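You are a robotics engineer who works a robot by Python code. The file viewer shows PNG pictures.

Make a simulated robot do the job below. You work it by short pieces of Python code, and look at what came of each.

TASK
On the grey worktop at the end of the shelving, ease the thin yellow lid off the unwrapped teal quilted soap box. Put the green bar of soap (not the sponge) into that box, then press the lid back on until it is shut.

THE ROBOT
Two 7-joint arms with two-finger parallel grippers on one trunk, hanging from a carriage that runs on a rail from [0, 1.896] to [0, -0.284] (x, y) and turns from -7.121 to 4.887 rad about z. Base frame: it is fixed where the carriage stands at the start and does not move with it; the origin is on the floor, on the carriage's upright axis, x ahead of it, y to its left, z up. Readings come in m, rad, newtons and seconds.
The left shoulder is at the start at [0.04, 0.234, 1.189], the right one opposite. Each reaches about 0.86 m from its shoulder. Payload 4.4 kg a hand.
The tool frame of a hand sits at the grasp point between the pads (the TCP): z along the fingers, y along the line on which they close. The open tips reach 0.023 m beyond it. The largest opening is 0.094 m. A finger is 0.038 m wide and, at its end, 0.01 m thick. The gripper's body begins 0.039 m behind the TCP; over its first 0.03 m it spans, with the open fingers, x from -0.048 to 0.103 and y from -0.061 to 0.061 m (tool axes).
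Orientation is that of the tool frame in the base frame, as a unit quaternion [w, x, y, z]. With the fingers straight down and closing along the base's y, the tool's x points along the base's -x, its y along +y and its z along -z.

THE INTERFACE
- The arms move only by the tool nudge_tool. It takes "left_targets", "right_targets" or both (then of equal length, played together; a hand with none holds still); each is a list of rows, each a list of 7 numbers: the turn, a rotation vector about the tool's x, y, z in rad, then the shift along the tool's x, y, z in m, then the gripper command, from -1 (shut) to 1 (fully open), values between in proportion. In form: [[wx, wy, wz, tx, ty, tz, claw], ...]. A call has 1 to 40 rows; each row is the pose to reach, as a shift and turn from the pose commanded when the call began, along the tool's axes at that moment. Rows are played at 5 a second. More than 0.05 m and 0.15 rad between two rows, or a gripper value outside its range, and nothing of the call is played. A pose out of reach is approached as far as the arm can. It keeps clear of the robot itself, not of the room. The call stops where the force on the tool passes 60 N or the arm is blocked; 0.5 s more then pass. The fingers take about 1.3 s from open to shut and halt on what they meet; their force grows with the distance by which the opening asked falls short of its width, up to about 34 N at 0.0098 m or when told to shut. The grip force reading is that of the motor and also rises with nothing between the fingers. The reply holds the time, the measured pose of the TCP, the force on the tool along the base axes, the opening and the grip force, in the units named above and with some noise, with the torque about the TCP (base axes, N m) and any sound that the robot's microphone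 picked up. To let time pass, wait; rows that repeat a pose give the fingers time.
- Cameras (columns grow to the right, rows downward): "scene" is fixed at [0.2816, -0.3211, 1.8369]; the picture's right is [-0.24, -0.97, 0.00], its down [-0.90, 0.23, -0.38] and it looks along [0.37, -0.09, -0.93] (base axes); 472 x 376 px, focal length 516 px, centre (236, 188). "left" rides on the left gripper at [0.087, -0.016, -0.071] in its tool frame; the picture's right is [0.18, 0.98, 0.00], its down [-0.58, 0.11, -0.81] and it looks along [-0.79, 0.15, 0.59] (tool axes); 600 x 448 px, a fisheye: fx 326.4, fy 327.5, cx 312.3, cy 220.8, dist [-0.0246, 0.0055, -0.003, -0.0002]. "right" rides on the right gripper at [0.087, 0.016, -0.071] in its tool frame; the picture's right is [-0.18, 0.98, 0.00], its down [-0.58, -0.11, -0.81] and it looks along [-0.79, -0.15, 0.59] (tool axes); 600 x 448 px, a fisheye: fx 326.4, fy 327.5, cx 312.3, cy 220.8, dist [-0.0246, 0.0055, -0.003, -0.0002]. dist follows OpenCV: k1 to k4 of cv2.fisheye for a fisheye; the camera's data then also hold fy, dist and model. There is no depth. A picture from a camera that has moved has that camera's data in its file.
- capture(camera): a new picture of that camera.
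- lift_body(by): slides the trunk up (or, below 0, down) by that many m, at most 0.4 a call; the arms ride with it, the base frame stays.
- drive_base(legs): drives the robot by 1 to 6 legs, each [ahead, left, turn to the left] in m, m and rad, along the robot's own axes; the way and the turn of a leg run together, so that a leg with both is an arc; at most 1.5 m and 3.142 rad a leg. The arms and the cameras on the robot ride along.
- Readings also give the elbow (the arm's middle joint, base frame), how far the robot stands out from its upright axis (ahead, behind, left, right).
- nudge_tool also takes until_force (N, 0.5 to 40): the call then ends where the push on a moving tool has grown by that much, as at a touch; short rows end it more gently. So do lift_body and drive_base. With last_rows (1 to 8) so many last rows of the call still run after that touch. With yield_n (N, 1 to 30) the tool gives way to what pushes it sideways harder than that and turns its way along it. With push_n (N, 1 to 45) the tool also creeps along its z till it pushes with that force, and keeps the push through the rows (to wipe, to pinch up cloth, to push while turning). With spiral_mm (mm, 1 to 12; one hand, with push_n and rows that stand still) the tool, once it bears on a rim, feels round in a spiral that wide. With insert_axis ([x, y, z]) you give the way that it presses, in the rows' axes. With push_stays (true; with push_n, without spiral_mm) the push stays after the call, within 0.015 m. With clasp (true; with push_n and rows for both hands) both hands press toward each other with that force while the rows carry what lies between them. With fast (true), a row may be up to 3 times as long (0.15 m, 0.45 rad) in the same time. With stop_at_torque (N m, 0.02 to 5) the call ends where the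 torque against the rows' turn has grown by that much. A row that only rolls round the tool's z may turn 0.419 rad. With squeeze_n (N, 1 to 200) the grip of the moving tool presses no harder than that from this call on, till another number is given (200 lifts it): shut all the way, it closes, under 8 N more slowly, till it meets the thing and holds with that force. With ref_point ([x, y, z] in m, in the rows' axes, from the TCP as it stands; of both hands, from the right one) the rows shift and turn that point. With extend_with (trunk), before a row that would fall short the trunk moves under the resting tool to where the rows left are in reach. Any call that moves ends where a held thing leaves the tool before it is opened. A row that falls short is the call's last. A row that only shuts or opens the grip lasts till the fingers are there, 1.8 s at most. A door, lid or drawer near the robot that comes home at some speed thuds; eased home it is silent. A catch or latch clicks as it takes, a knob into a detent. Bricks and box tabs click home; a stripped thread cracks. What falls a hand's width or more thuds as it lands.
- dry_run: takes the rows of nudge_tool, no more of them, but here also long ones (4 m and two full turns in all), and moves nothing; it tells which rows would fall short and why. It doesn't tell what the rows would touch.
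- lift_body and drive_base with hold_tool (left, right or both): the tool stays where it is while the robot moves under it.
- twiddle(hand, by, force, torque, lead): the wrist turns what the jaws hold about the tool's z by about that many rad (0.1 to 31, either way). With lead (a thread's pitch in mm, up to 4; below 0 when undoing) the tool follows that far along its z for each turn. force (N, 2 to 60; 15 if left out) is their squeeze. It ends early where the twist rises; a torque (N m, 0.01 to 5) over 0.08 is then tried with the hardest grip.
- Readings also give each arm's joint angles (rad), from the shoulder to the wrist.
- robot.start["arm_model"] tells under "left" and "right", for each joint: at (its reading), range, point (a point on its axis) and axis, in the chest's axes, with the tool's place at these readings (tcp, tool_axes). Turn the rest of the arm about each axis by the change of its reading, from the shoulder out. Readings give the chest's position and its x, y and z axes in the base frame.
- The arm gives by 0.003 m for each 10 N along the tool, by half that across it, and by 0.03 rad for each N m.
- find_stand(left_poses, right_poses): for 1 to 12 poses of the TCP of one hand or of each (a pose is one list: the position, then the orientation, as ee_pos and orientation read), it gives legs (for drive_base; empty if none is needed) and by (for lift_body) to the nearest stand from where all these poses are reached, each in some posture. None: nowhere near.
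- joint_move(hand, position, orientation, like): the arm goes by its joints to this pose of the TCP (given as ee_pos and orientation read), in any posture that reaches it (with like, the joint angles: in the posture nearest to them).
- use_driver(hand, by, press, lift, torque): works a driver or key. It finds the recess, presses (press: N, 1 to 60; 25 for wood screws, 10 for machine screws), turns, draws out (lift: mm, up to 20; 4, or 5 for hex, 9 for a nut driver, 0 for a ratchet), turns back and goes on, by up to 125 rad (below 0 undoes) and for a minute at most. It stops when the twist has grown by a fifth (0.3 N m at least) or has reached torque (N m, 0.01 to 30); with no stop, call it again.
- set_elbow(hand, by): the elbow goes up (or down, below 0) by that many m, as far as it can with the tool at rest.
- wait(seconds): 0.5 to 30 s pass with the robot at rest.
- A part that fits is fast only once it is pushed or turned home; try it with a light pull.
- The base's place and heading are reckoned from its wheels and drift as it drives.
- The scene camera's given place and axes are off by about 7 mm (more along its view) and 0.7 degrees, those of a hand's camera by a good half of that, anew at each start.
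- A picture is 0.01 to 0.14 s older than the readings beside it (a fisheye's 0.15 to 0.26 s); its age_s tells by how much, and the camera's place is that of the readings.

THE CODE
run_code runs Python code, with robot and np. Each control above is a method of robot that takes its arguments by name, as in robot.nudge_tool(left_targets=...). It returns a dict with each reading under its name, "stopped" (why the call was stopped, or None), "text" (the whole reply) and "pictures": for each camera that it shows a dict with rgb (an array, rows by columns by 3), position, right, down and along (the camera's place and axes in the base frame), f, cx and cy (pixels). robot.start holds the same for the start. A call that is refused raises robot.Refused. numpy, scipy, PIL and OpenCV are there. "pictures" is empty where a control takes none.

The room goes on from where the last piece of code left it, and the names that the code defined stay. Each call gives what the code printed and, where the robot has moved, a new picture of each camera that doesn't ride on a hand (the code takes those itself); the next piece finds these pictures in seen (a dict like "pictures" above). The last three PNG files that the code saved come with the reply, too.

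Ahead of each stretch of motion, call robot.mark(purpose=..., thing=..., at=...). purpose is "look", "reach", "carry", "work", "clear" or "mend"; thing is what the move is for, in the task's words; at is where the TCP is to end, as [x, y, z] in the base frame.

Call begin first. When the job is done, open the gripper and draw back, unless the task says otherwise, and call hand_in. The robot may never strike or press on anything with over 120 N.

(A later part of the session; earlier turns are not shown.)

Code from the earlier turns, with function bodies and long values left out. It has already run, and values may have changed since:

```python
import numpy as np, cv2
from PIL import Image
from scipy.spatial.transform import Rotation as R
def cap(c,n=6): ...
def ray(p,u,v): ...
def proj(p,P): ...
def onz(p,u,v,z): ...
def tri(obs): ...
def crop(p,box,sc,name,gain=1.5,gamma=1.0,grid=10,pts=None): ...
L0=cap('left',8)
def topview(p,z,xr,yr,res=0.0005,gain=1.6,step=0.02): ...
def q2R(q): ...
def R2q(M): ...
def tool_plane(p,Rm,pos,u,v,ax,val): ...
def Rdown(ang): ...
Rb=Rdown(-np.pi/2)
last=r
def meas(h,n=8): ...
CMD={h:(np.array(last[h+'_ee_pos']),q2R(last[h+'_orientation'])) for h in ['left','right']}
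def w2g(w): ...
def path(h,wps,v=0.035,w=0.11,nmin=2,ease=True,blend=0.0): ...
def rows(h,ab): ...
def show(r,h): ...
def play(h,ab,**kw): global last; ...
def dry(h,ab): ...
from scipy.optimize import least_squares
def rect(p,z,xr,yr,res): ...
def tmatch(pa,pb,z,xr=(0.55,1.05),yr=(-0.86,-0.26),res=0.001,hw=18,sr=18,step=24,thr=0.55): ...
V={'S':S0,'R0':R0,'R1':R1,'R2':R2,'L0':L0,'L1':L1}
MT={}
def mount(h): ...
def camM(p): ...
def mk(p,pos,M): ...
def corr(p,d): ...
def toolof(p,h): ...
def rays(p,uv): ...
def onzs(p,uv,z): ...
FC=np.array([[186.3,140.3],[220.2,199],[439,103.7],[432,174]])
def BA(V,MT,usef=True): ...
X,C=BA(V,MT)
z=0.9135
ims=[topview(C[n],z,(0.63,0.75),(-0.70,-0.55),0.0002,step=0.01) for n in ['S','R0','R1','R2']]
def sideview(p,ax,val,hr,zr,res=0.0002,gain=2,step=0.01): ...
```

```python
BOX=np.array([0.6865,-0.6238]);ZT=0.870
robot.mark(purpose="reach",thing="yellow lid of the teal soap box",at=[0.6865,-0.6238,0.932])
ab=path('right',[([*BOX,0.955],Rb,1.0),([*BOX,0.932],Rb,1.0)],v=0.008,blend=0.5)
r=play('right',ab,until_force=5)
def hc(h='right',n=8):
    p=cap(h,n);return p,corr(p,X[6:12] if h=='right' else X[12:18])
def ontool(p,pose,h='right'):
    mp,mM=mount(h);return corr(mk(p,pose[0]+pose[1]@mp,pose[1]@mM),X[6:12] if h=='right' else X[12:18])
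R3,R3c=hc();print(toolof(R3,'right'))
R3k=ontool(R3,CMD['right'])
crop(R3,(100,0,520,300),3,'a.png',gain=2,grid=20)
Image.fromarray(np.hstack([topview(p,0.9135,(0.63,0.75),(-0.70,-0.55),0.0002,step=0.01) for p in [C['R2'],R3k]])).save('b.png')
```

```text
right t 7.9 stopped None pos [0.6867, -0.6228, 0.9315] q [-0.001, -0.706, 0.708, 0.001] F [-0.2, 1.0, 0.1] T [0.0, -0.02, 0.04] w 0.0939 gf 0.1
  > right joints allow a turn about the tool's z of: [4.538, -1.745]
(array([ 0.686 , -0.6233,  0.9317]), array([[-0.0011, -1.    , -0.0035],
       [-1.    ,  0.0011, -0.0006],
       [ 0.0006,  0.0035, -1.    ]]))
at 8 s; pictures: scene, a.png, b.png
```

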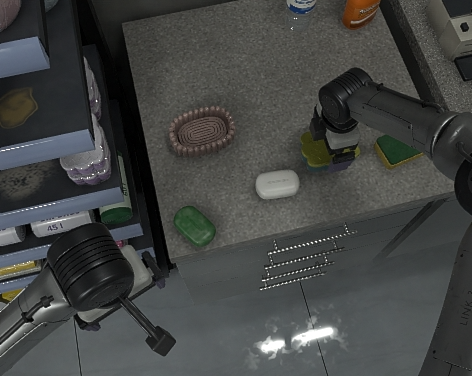

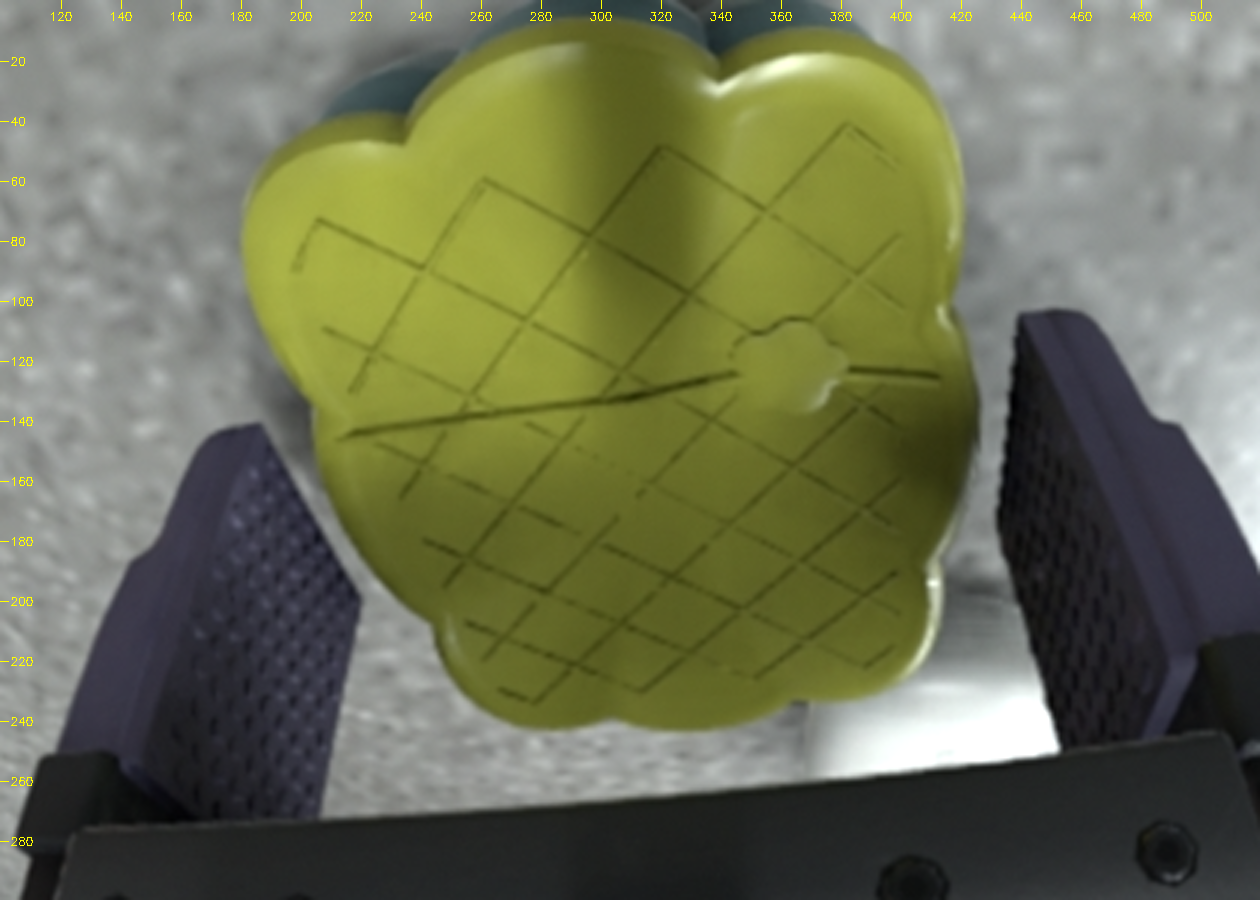

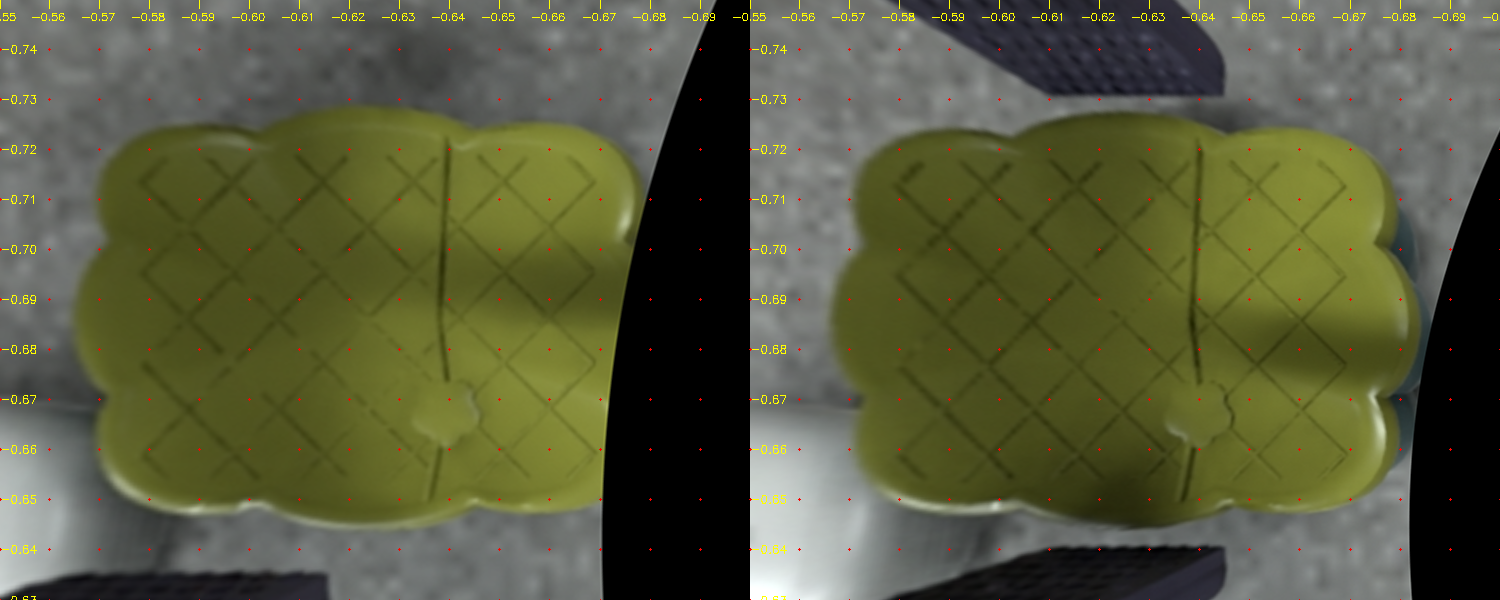

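```python
robot.mark(purpose="work",thing="yellow lid of the teal soap box",at=[0.6865,-0.6238,0.947])
r=play('right',[(CMD['right'][0],Rb,-1.0)],squeeze_n=20)
R4,_=hc();T4=(CMD['right'][0].copy(),Rb.copy())
crop(R4,(100,0,520,300),3,'a.png',gain=2,grid=20)
if 0.076<r['right_gripper_width']<0.088:
    ab=path('right',[([*BOX,0.947],Rb,-1.0)],v=0.003,ease=False)
    r=play('right',ab,until_force=20)
    R5,_=hc();S5=cap('scene',6)
    crop(R5,(100,0,520,300),3,'b.png',gain=2,grid=20)
    crop(S5,(260,95,400,205),8,'c.png',gain=1.8)
```

```text
right t 9.2 stopped None pos [0.6867, -0.6227, 0.9319] q [0.0, -0.706, 0.708, -0.001] F [0.3, 0.3, 0.7] T [0.01, 0.01, 0.01] w 0.0801 gf 20.0
  > left_mean force: [0.07, 0.05, -0.06]
  > right_mean force: [-0.09, -0.22, 0.27]
  > right joints allow a turn about the tool's z of: [4.538, -1.745]
  > heard: pop
right t 10.8 stopped None pos [0.6876, -0.6231, 0.9462] q [0.0, -0.707, 0.708, -0.002] F [1.2, 0.1, -0.3] T [-0.01, 0.07, -0.02] w 0.0801 gf 19.4
  > right joints allow a turn about the tool's z of: [4.538, -1.745]
at 11 s; pictures: scene, a.png, b.png, c.png
```

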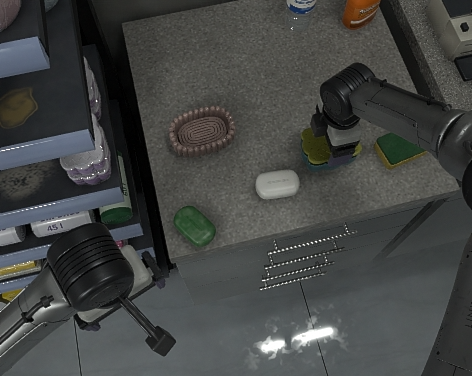

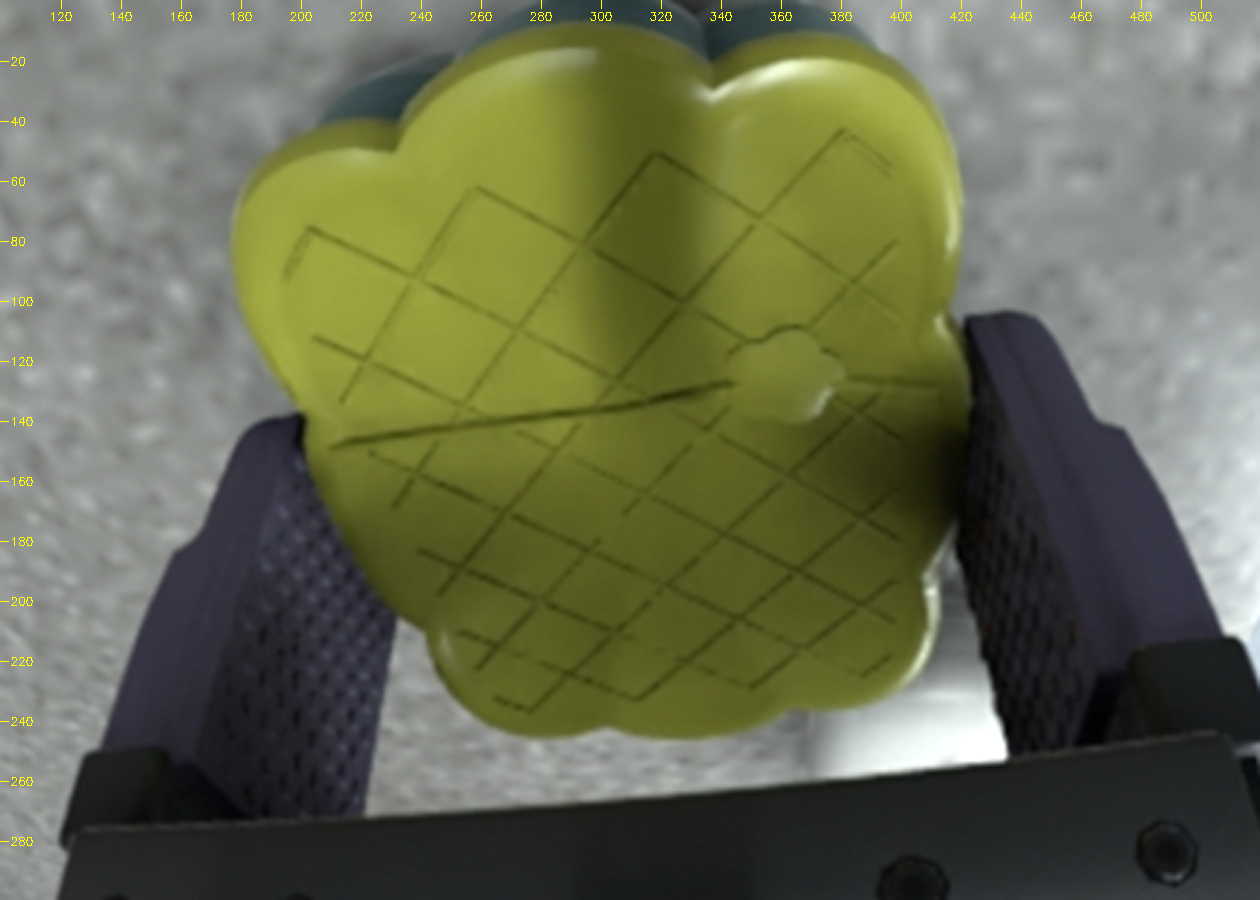

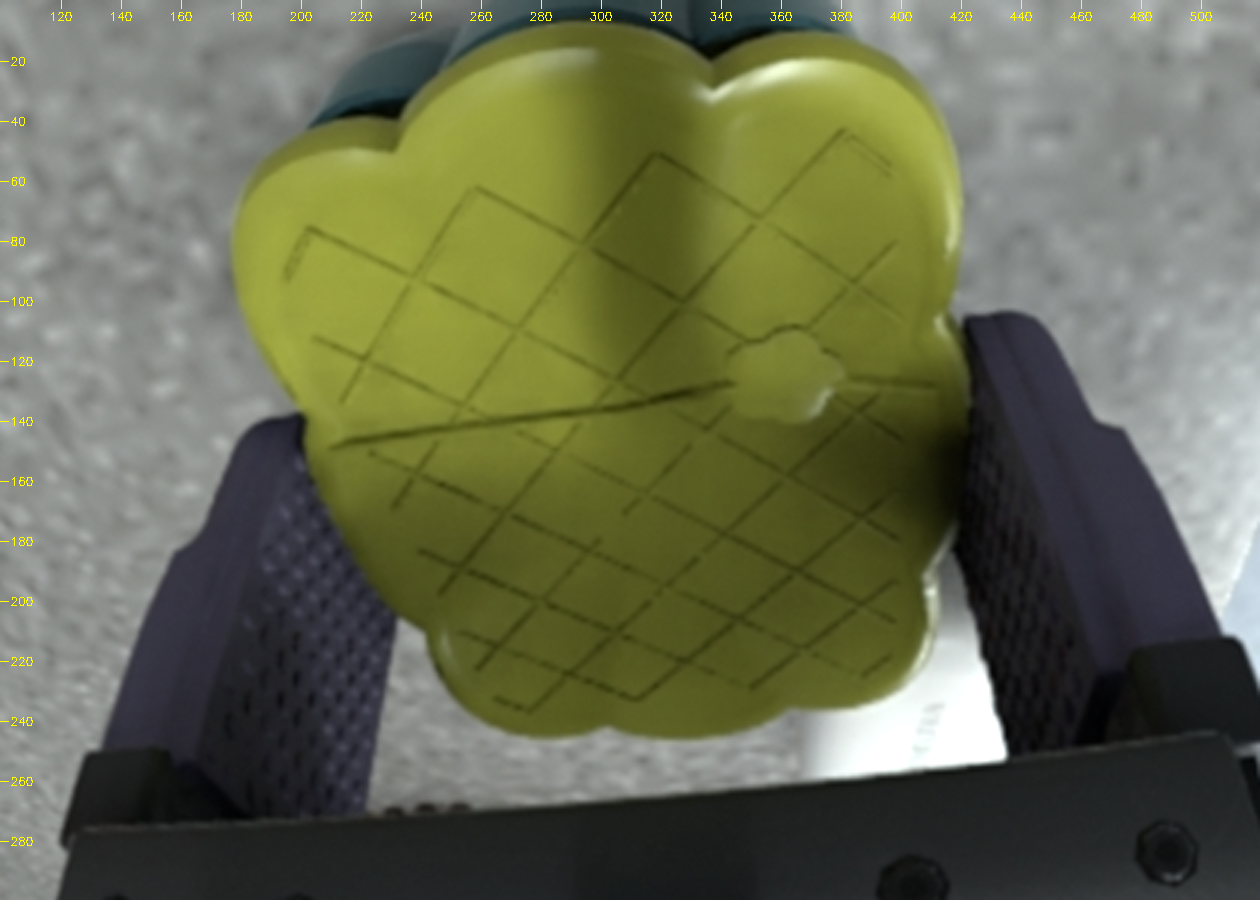

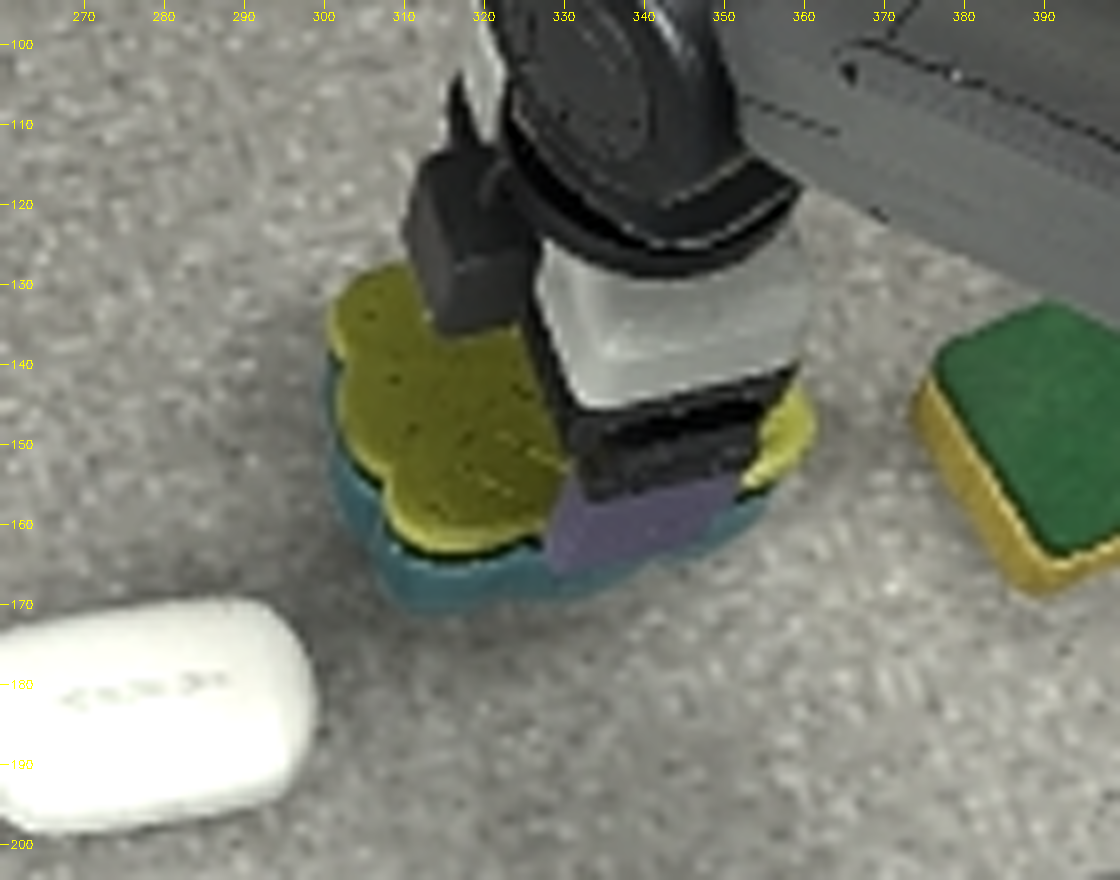

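```python
LP=np.array([0.782,-0.532])
im=topview(C['S'],0.895,(0.52,0.90),(-0.75,-0.24),0.0004,step=0.02)
def dr(im,c,hx,hy,col,x1=0.90,y1=-0.24,res=0.0004):
    cv2.rectangle(im,(int((y1-c[1]-hy)/res),int((x1-c[0]-hx)/res)),(int((y1-c[1]+hy)/res),int((x1-c[0]+hx)/res)),col,1)
dr(im,LP,.042,.058,(255,255,0));dr(im,LP,.062,.019,(255,0,255))
Image.fromarray(im).save('a.png')
ims=[topview(C[n],0.897,(0.54,0.66),(-0.39,-0.25),0.0002,step=0.01) for n in ['S','L0','L1','R1']]
Image.fromarray(np.vstack([np.hstack(ims[:2]),np.hstack(ims[2:])])).save('b.png')
ab=path('right',[([0.70,-0.61,0.962],Rb,-1),([*LP,0.962],Rb,-1),([*LP,0.89],Rb,-1)],v=0.02,blend=1)
dry('right',ab);print(last['right_joint angles'],last['right_elbow'],last['chest position'])
```

```text
right hand would fall short: row 7, 8, 9, 10, 11, 12, 13 (row 7: joint 1, 2 at its end (1 is at the shoulder); short by 0.015 m and 0.0 rad; another posture of the arm reaches the last pose; with extend_with the robot looks for a place from which the rows are in reach)
[-1.065, 2.147, 0.45, 1.333, 2.059, -1.011, -1.176] [0.4133, -0.7046, 1.2689] [0.0005, -0.2804, 1.1893]
at 11 s; pictures: scene, a.png, b.png
```

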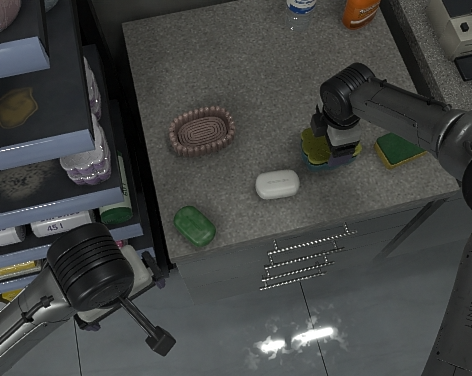

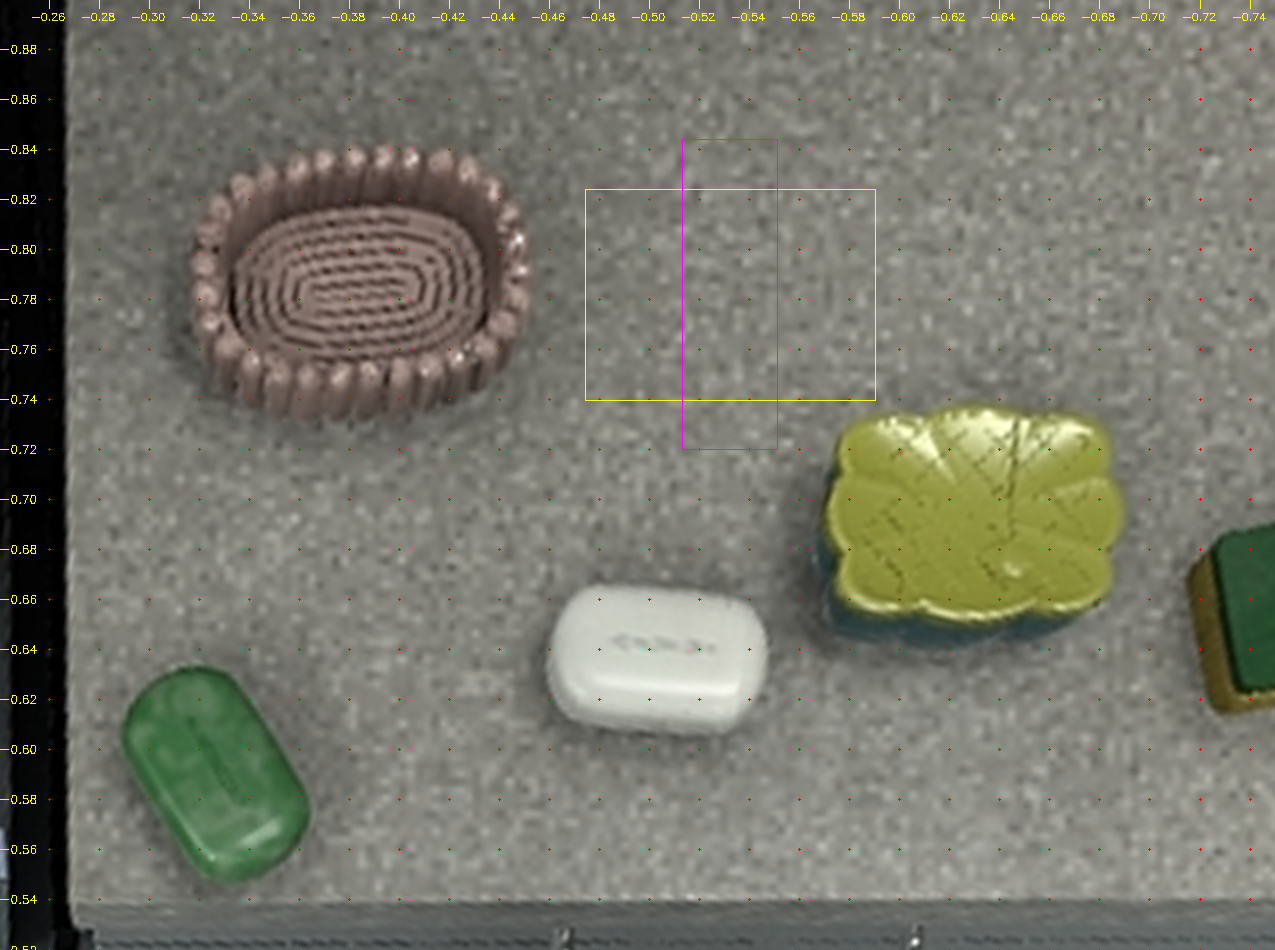

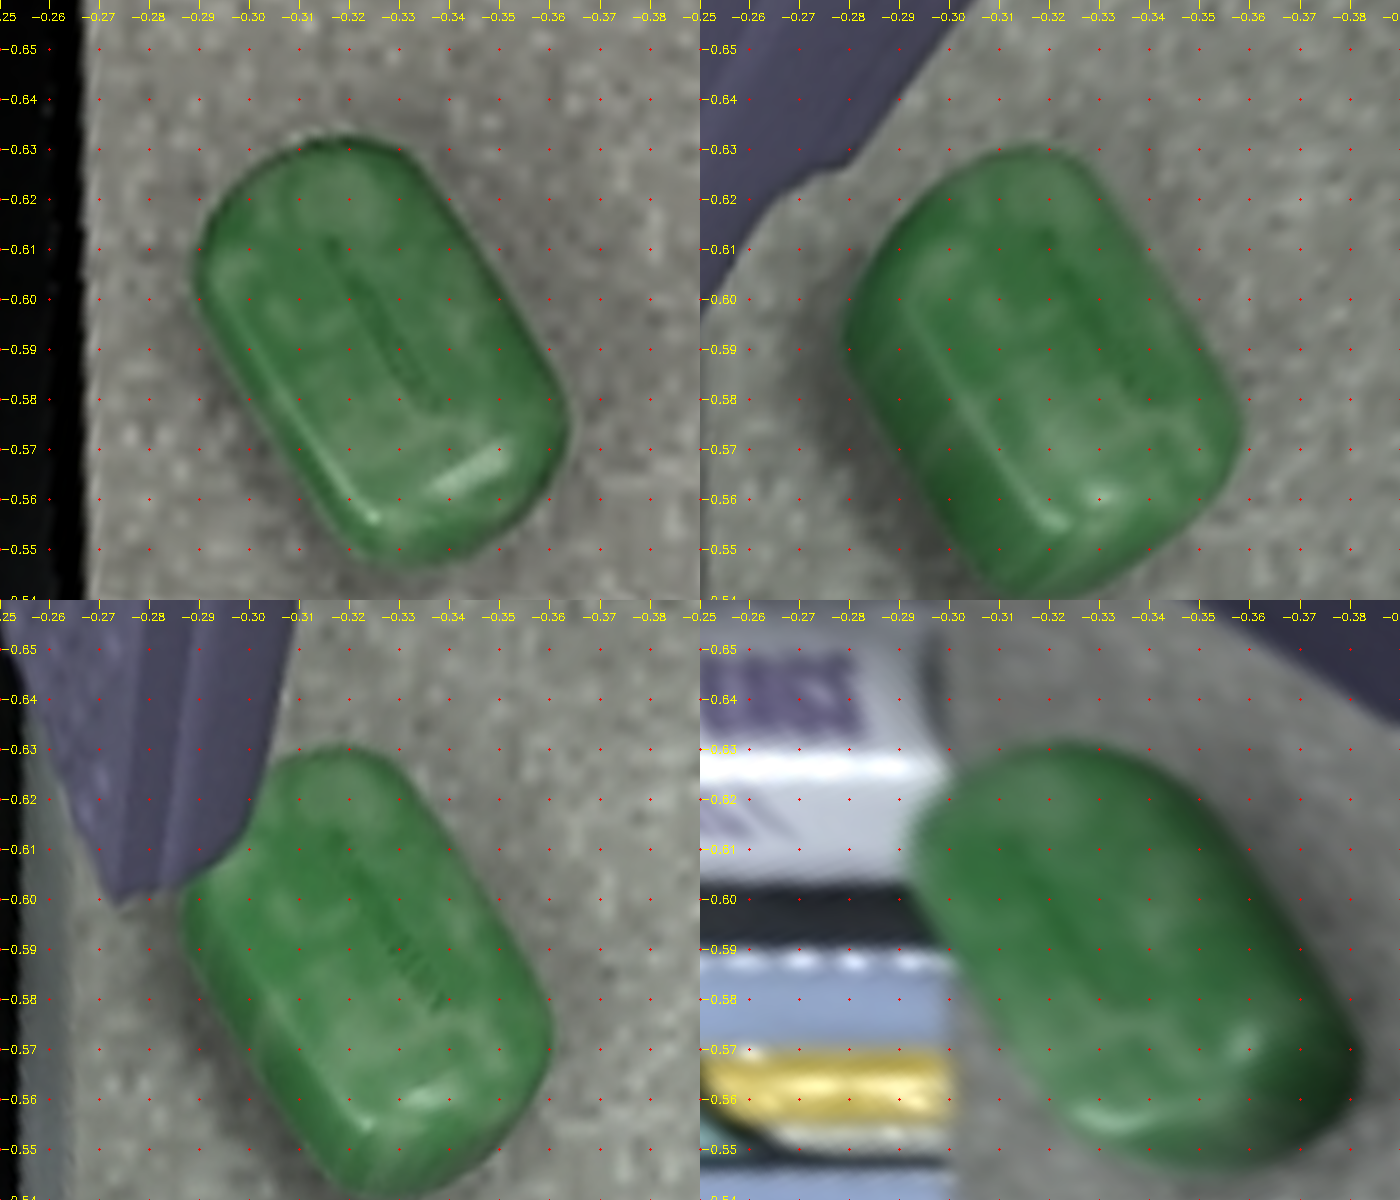

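```python
AM=robot.start['arm_model']
def fk(h,q):
    m=AM[h];M=np.eye(3);t=np.zeros(3);pts=[]
    for i in range(7):
        p=np.array(m['point'][i]);a=np.array(m['axis'][i]);a=a/np.linalg.norm(a)
        pts.append(M@p+t)
        Ri=cv2.Rodrigues(a*(q[i]-m['at'][i]))[0]
        t=t+M@(p-Ri@p);M=M@Ri
    return M@np.array(m['tcp'])+t,M@np.array(m['tool_axes']).T,np.array(pts)
def Rz(a): return R.from_rotvec([0,0,a]).as_matrix()
q0=np.array(last['right_joint angles']);cp=np.array(last['chest position'])
p,M,pts=fk('right',q0);print(cp+Rz(.35)@p,Rz(.35)@M)
from scipy.optimize import minimize
def margin(h,pos,M,q0,head=.35,dz=0):
    lo,hi=np.array(AM[h]['range']).T
    pc=Rz(head).T@(np.array(pos)-cp-[0,0,dz]);Mc=Rz(head).T@M
    def eq(x):
        p,Mm,_=fk(h,x[:7]);return np.r_[p-pc,0.3*cv2.Rodrigues(Mc.T@Mm)[0].ravel()]
    s=minimize(lambda x:-x[7],np.r_[q0,0],method='SLSQP',constraints=[{'type':'eq','fun':eq},{'type':'ineq','fun':lambda x:np.r_[x[:7]-lo-x[7],hi-x[:7]-x[7]]}],options={'maxiter':60})
    return (s.x[7] if np.abs(eq(s.x)).max()<1e-3 else -9),s.x[:7]
Rs=Rdown(np.radians(-148))
tg={'lid':([*LP,0.895],Rb),'lidup':([*LP,0.96],Rb),'soap':([.594,-.327,.90],Rs),'soapup':([.594,-.327,.97],Rs),'box':([*BOX,.905],Rb),'boxup':([*BOX,1.05],Rb)}
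for head in [.35,.55]:
    for dz in [0,-.1,-.15,-.2,-.25,-.3]:
        print(head,dz,{k:round(float(margin('right',*v,q0,head,dz)[0]),2) for k,v in tg.items()})
q1=np.array([1.6,0.8,-2.0,1.2,2.0,-1.2,-1.2])
print('other',{k:margin('right',*v,q1) for k,v in tg.items()})
```

```text
[ 0.6864 -0.6241  0.9466] [[-0.0038 -1.      0.0008]
 [-1.      0.0038 -0.0037]
 [ 0.0037 -0.0008 -1.    ]]
0.35 0 {'lid': -0.27, 'lidup': -0.12, 'soap': -0.05, 'soapup': 0.03, 'box': 0.07, 'boxup': 0.37}
0.35 -0.1 {'lid': -0.05, 'lidup': 0.03, 'soap': 0.07, 'soapup': 0.12, 'box': 0.3, 'boxup': 0.43}
0.35 -0.15 {'lid': 0.01, 'lidup': 0.06, 'soap': 0.11, 'soapup': 0.15, 'box': 0.37, 'boxup': 0.42}
0.35 -0.2 {'lid': 0.05, 'lidup': 0.07, 'soap': 0.14, 'soapup': 0.16, 'box': 0.41, 'boxup': 0.34}
0.35 -0.25 {'lid': 0.07, 'lidup': 0.04, 'soap': 0.15, 'soapup': 0.15, 'box': 0.43, 'boxup': 0.26}
0.35 -0.3 {'lid': 0.06, 'lidup': -9.0, 'soap': 0.16, 'soapup': 0.13, 'box': 0.41, 'boxup': 0.17}
0.55 0 {'lid': -0.08, 'lidup': 0.1, 'soap': 0.12, 'soapup': 0.24, 'box': 0.4, 'boxup': 0.7}
0.55 -0.1 {'lid': 0.18, 'lidup': 0.3, 'soap': 0.28, 'soapup': 0.36, 'box': 0.76, 'boxup': 0.56}
0.55 -0.15 {'lid': 0.28, 'lidup': 0.35, 'soap': 0.34, 'soapup': 0.39, 'box': 0.69, 'boxup': 0.49}
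0.55 -0.2 {'lid': 0.34, 'lidup': 0.37, 'soap': 0.38, 'soapup': 0.4, 'box': 0.63, 'boxup': 0.42}
0.55 -0.25 {'lid': 0.37, 'lidup': 0.37, 'soap': 0.4, 'soapup': 0.39, 'box': 0.56, 'boxup': 0.34}
0.55 -0.3 {'lid': 0.37, 'lidup': 0.29, 'soap': 0.4, 'soapup': 0.33, 'box': 0.48, 'boxup': 0.25}
other {'lid': (np.float64(0.6770353269316003), array([ 1.4572,  0.7293, -1.8595,  0.7119,  1.7966, -1.2703, -1.2602])), 'lidup': (np.float64(0.6559145151672673), array([ 1.5939,  0.7747, -1.9097,  0.8081,  1.8099, -1.3512, -1.2168])), 'soap': (np.float64(0.7368723516605595), array([ 1.4996,  0.7731, -1.8288,  1.6695,  1.4866, -1.2703,  0.7071])), 'soapup': (np.float64(0.6820180204090681), array([ 1.6767,  0.7887, -1.8836,  1.7221,  1.6104, -1.3251,  0.7081])), 'box': (np.float64(0.7534189240187392), array([ 1.485 ,  1.1621, -1.8122,  1.2936,  1.6271, -1.2537, -1.0943])), 'boxup': (np.float64(0.5270988786711615), array([ 1.94  ,  1.1842, -2.0385,  1.3581,  1.731 , -1.48  , -1.0865]))}
at 11 s; pictures: none, as the robot has not moved
```

```python
LP=np.array([0.795,-0.542])
tg={'lid':([*LP,0.893],Rb),'lidup':([*LP,0.96],Rb),'soap':([.594,-.327,.90],Rs),'soapup':([.594,-.327,.97],Rs),'box':([*BOX,.905],Rb),'boxup':([*BOX,1.05],Rb)}
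for head in [.65,.7,.75,.8,.85]:
    print(head,{k:round(float(margin('right',*v,q0,head,0)[0]),2) for k,v in tg.items()})
for k,v in tg.items():
    m_,q_=margin('right',*v,q0,.75,0);print(k,q_,'elbow',cp+Rz(.75)@fk('right',q_)[2][3])
```

```text
0.65 {'lid': -0.02, 'lidup': 0.19, 'soap': 0.21, 'soapup': 0.37, 'box': 0.9, 'boxup': 0.26}
0.7 {'lid': 0.05, 'lidup': 0.29, 'soap': 0.27, 'soapup': 0.45, 'box': 0.85, 'boxup': 0.12}
0.75 {'lid': 0.14, 'lidup': 0.43, 'soap': 0.33, 'soapup': 0.47, 'box': 0.43, 'boxup': 0.2}
0.8 {'lid': 0.27, 'lidup': 0.69, 'soap': 0.42, 'soapup': 0.44, 'box': 0.72, 'boxup': 0.44}
0.85 {'lid': 0.83, 'lidup': 0.78, 'soap': 0.46, 'soapup': 0.41, 'box': 0.65, 'boxup': -14.14}
lid [-1.0145  2.0149 -0.0001  1.092   2.4643 -0.8643 -1.3996] elbow [ 0.5321 -0.5676  1.2478]
lidup [-0.7209  1.933  -0.0001  1.1597  2.1969 -1.0487 -1.2666] elbow [ 0.5095 -0.6051  1.2684]
soap [-0.8174  2.2311  0.0429  1.9916  1.7356 -0.6173  0.8332] elbow [ 0.5294 -0.5111  1.3244]
soapup [-0.5857  2.0985  0.0864  2.0461  1.764  -0.8938  0.7819] elbow [ 0.5053 -0.5707  1.3312]
box [-0.7197  1.1516  0.7821  1.5304  1.2595 -1.5749 -1.1503] elbow [ 0.3772 -0.7295  1.0752]
boxup [ 1.4067  0.42    1.4033  1.59   -1.4214 -1.8059 -2.8007] elbow [ 0.5512 -0.3348  1.1407]
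at 11 s; pictures: none, as the robot has not moved
```

```python
robot.mark(purpose="carry",thing="yellow lid",at=[0.795,-0.542,0.895])
r=robot.drive_base(legs=[[0,0,0.43]],hold_tool='right');last=r
print(r['text'])
CMD['left']=(np.array(r['left_ee_pos']),q2R(r['left_orientation']))
print(CMD['right'])
R6,R6c=hc();print(toolof(R6,'right'))
crop(R6,(100,0,520,300),3,'a.png',gain=2,grid=20)
ab=path('right',[([0.70,-0.612,0.962],Rb,-1),([*LP,0.962],Rb,-1),([*LP,0.89],Rb,-1)],v=0.02,blend=1)
dry('right',ab)
```

```text
time_s: 13.1
left_ee_pos: [0.4192, -0.119, 1.1201]
left_orientation: [0.0, -0.272, 0.962, 0.001]
left_force: [-0.2, 0.3, 0.5]
left_torque: [0.0, 0.0, -0.01]
left_gripper_width: 0.0938
left_grip_force: 0.1
left_joint angles: [1.426, 0.021, -1.136, 1.662, 1.452, -2.011, 1.581]
left_elbow: [0.2415, 0.1189, 1.1472]
right_ee_pos: [0.6884, -0.6179, 0.9462]
right_orientation: [0.002, 0.711, -0.704, 0.001]
right_force: [0.8, 0.0, 0.4]
right_torque: [0.0, -0.05, 0.0]
right_gripper_width: 0.0801
right_grip_force: 19.3
right_joint angles: [-0.639, 1.77, 0.202, 1.477, 1.787, -1.152, -1.084]
right_elbow: [0.4109, -0.7328, 1.2366]
trunk travel left (down, up): [-0.326, 0.444]
robot x, y, heading: [0.0029, -0.2819, 0.557]
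stands out: [0.499, 0.094, 0.303, 0.741]
chest position: [0.0004, -0.2805, 1.1893]
chest axes: [[0.8517, 0.5241, -0.0001], [-0.5241, 0.8517, -0.0001], [0.0001, 0.0001, 1.0]]
cut short: leg 1
(array([ 0.6865, -0.6238,  0.947 ]), array([[ 0., -1.,  0.],
       [-1.,  0., -0.],
       [ 0.,  0., -1.]]))
(array([ 0.6882, -0.6178,  0.946 ]), array([[ 0.0073, -1.    , -0.0016],
       [-1.    , -0.0073, -0.0018],
       [ 0.0018,  0.0016, -1.    ]]))
right hand would fall short: row 10, 11, 12, 13 (row 10: joint 1, 5 at its end (1 is at the shoulder); short by 0.01 m and 0.0 rad; another posture of the arm reaches the last pose; with extend_with the robot looks for a place from which the rows are in reach)
at 13 s; pictures: scene, a.png
```

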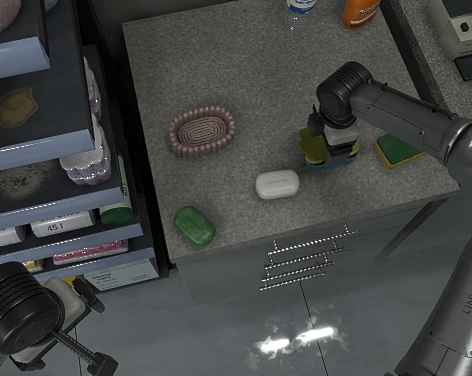

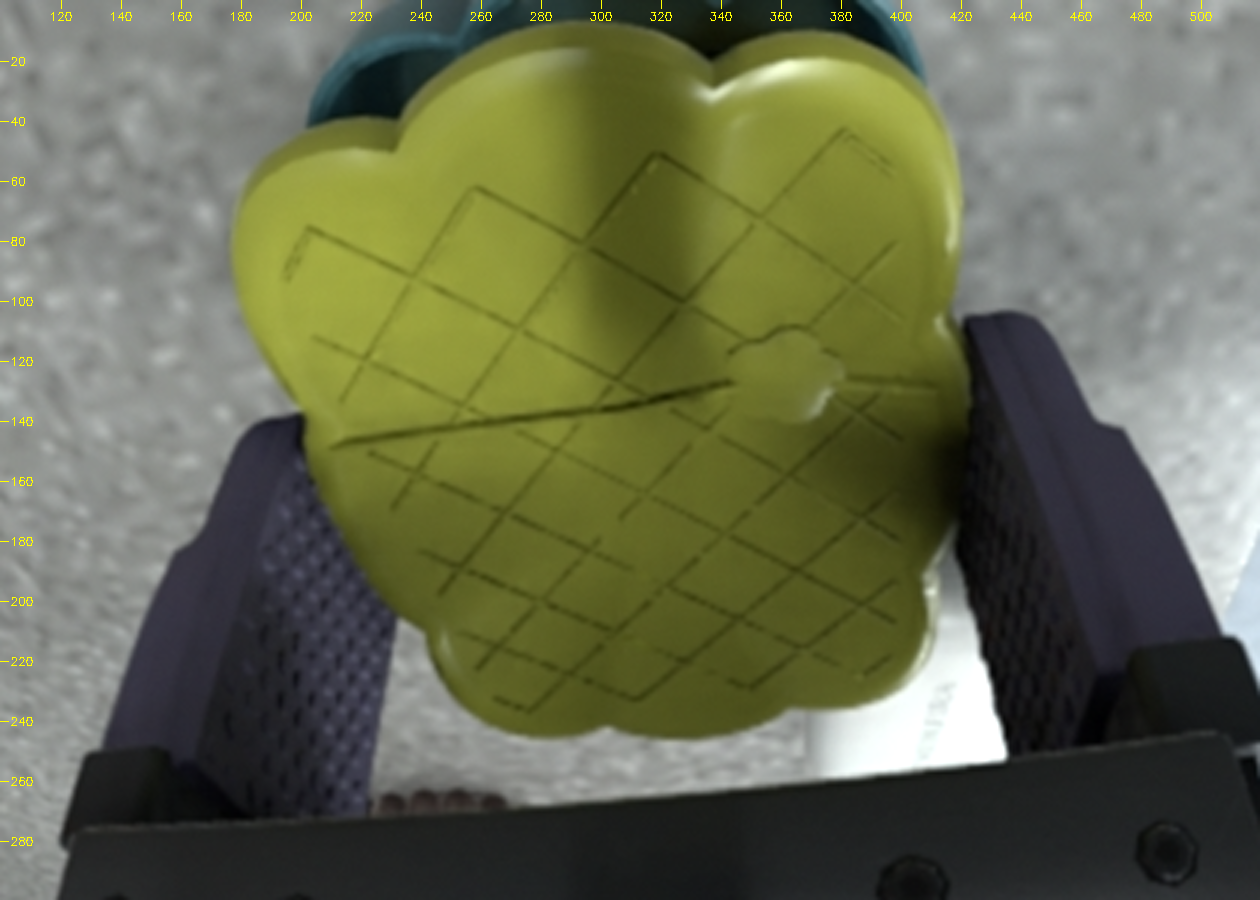

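```python
cp=np.array([0.0003,-0.2803,1.1893]);HEAD=0.552
p,M,_=fk('right',last['right_joint angles']);print(cp+Rz(HEAD)@p,Rz(HEAD)@M)
CMD['right']=(np.array([0.688,-0.6185,0.9467]),Rz(0.0085)@Rb)
LP=np.array([0.788,-0.537])
ab=path('right',[([0.705,-0.605,0.968],Rb,-1),([*LP,0.985],Rb,-1)],v=0.025,blend=1)
t=dry('right',ab)
if 'every row' in t['text']:
    robot.mark(purpose="carry",thing="yellow lid",at=[*map(float,LP),0.897])
    r=play('right',ab)
    print(r['right_joint angles'],r['chest position'])
    R7,R7c=hc();S7=cap('scene',8)
    crop(R7,(0,0,600,300),2,'a.png',gain=2,grid=20)
    crop(S7,(230,70,400,205),7,'b.png',gain=1.8)
```

```text
[ 0.6888 -0.6176  0.9464] [[ 0.009  -1.     -0.0016]
 [-1.     -0.0089 -0.0038]
 [ 0.0038  0.0016 -1.    ]]
every row is in reach
right t 15.2 stopped None pos [0.7881, -0.535, 0.9813] q [-0.001, -0.707, 0.707, -0.001] F [-0.2, 0.1, -0.1] T [-0.01, 0.01, -0.01] w 0.0801 gf 19.7
  > right joints allow a turn about the tool's z of: [4.538, -1.745]
[-1.107, 2.149, 0.49, 1.051, 2.171, -1.15, -1.232] [0.0004, -0.2805, 1.1893]
at 15 s; pictures: scene, a.png, b.png
```

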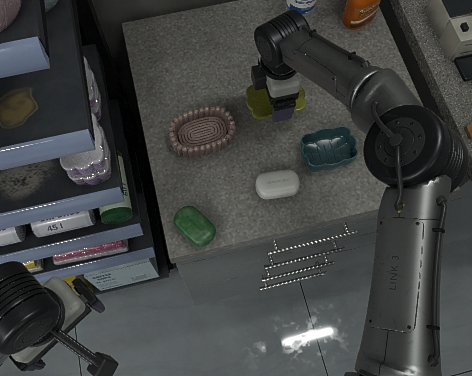

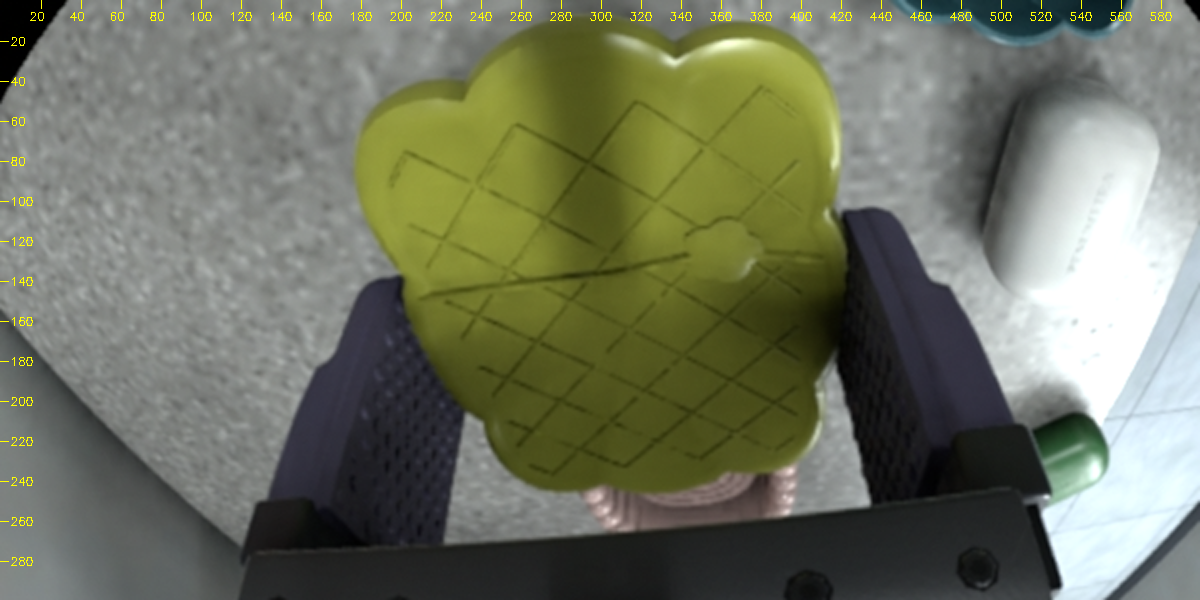

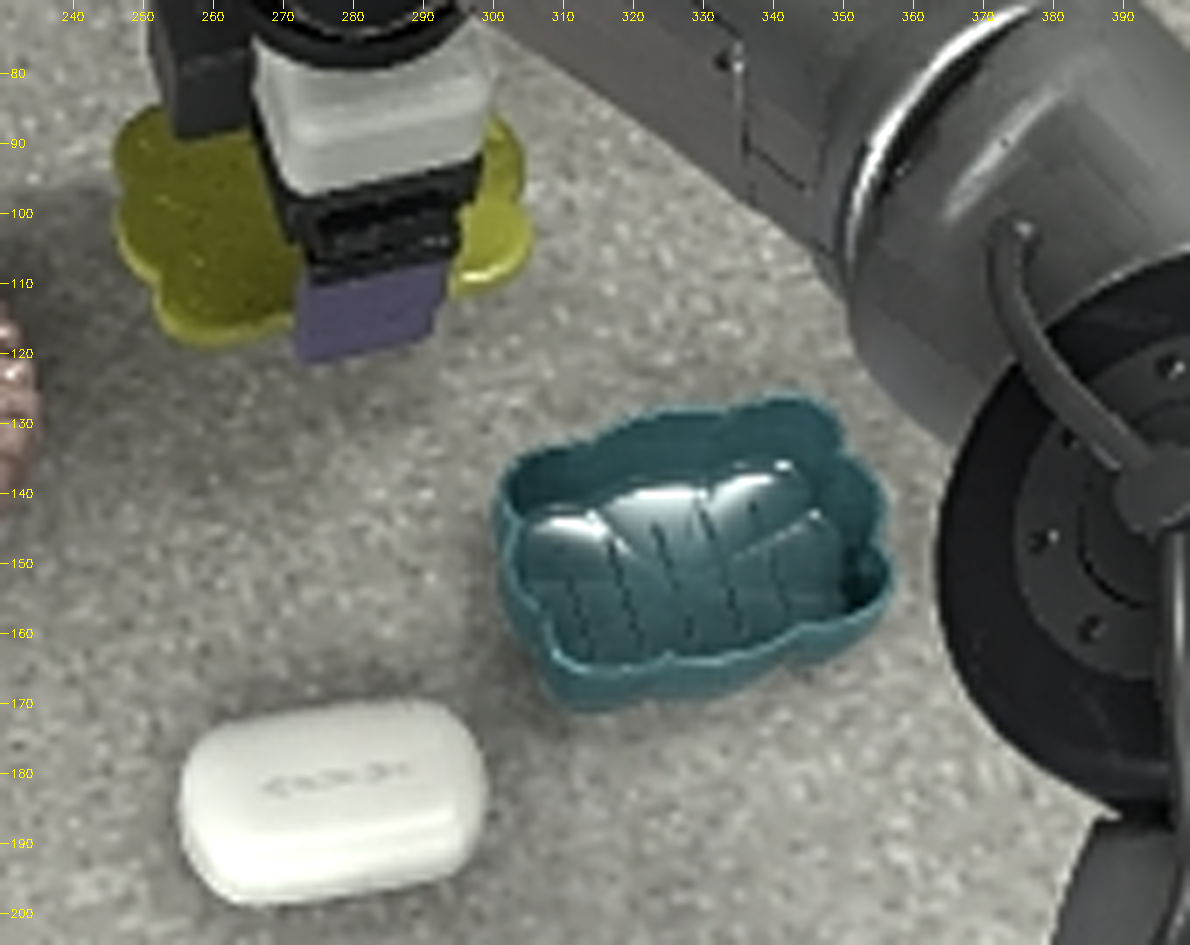

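```python
r=robot.lift_body(by=-0.076);last=r;show(r,'right');print(r['chest position'],r['right_joint angles'])
CMD['right']=(np.array(r['right_ee_pos']),Rb)
z0=CMD['right'][0][2];xy=CMD['right'][0][:2].copy()
ab=path('right',[([*xy,0.891],Rb,-1)],v=0.0012,ease=False)
t=dry('right',ab)
if 'every row' in t['text'] and r['stopped'] is None:
    r=play('right',ab,until_force=2.5);print(r['right_joint angles'])
R8,R8c=hc();print(toolof(R8,'right'))
crop(R8,(0,0,600,300),2,'a.png',gain=2,grid=20)
Image.fromarray(np.hstack([topview(C['S'],0.9135,(0.63,0.75),(-0.70,-0.55),0.0002,step=0.01),topview(corr(S7,X[:6]),0.909,(0.63,0.75),(-0.70,-0.55),0.0002,step=0.01,gain=2)])).save('b.png')
```

```text
right t 16.6 stopped None pos [0.7889, -0.5346, 0.9077] q [-0.001, -0.707, 0.707, -0.001] F [0.0, 0.3, 0.1] T [0.0, 0.0, 0.02] w 0.0801 gf 20.3
[-0.0001, -0.2805, 1.112] [-1.098, 2.154, 0.475, 1.051, 2.182, -1.148, -1.236]
every row is in reach
right t 19.9 stopped stopped in row 14 (right hand): the force on the tool changed by as much as was asked; the commanded pose now lies on the row's line, as far along as the tool got pos [0.7883, -0.535, 0.8931] q [-0.001, -0.707, 0.707, -0.001] F [-1.3, 0.4, -0.4] T [0.03, -0.03, -0.03] w 0.0801 gf 20.0
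  > right joints allow a turn about the tool's z of: [4.538, -1.745]
  > stopped in row 14 (right hand): the force on the tool changed by as much as was asked; the commanded pose now lies on the row's line, as far along as the tool got
[-1.131, 2.154, 0.483, 1.047, 2.185, -1.124, -1.237]
(array([ 0.7867, -0.5361,  0.8945]), array([[-0.0021, -1.    , -0.0009],
       [-1.    ,  0.0021,  0.0002],
       [-0.0002,  0.0009, -1.    ]]))
at 20 s; pictures: scene, a.png, b.png
```

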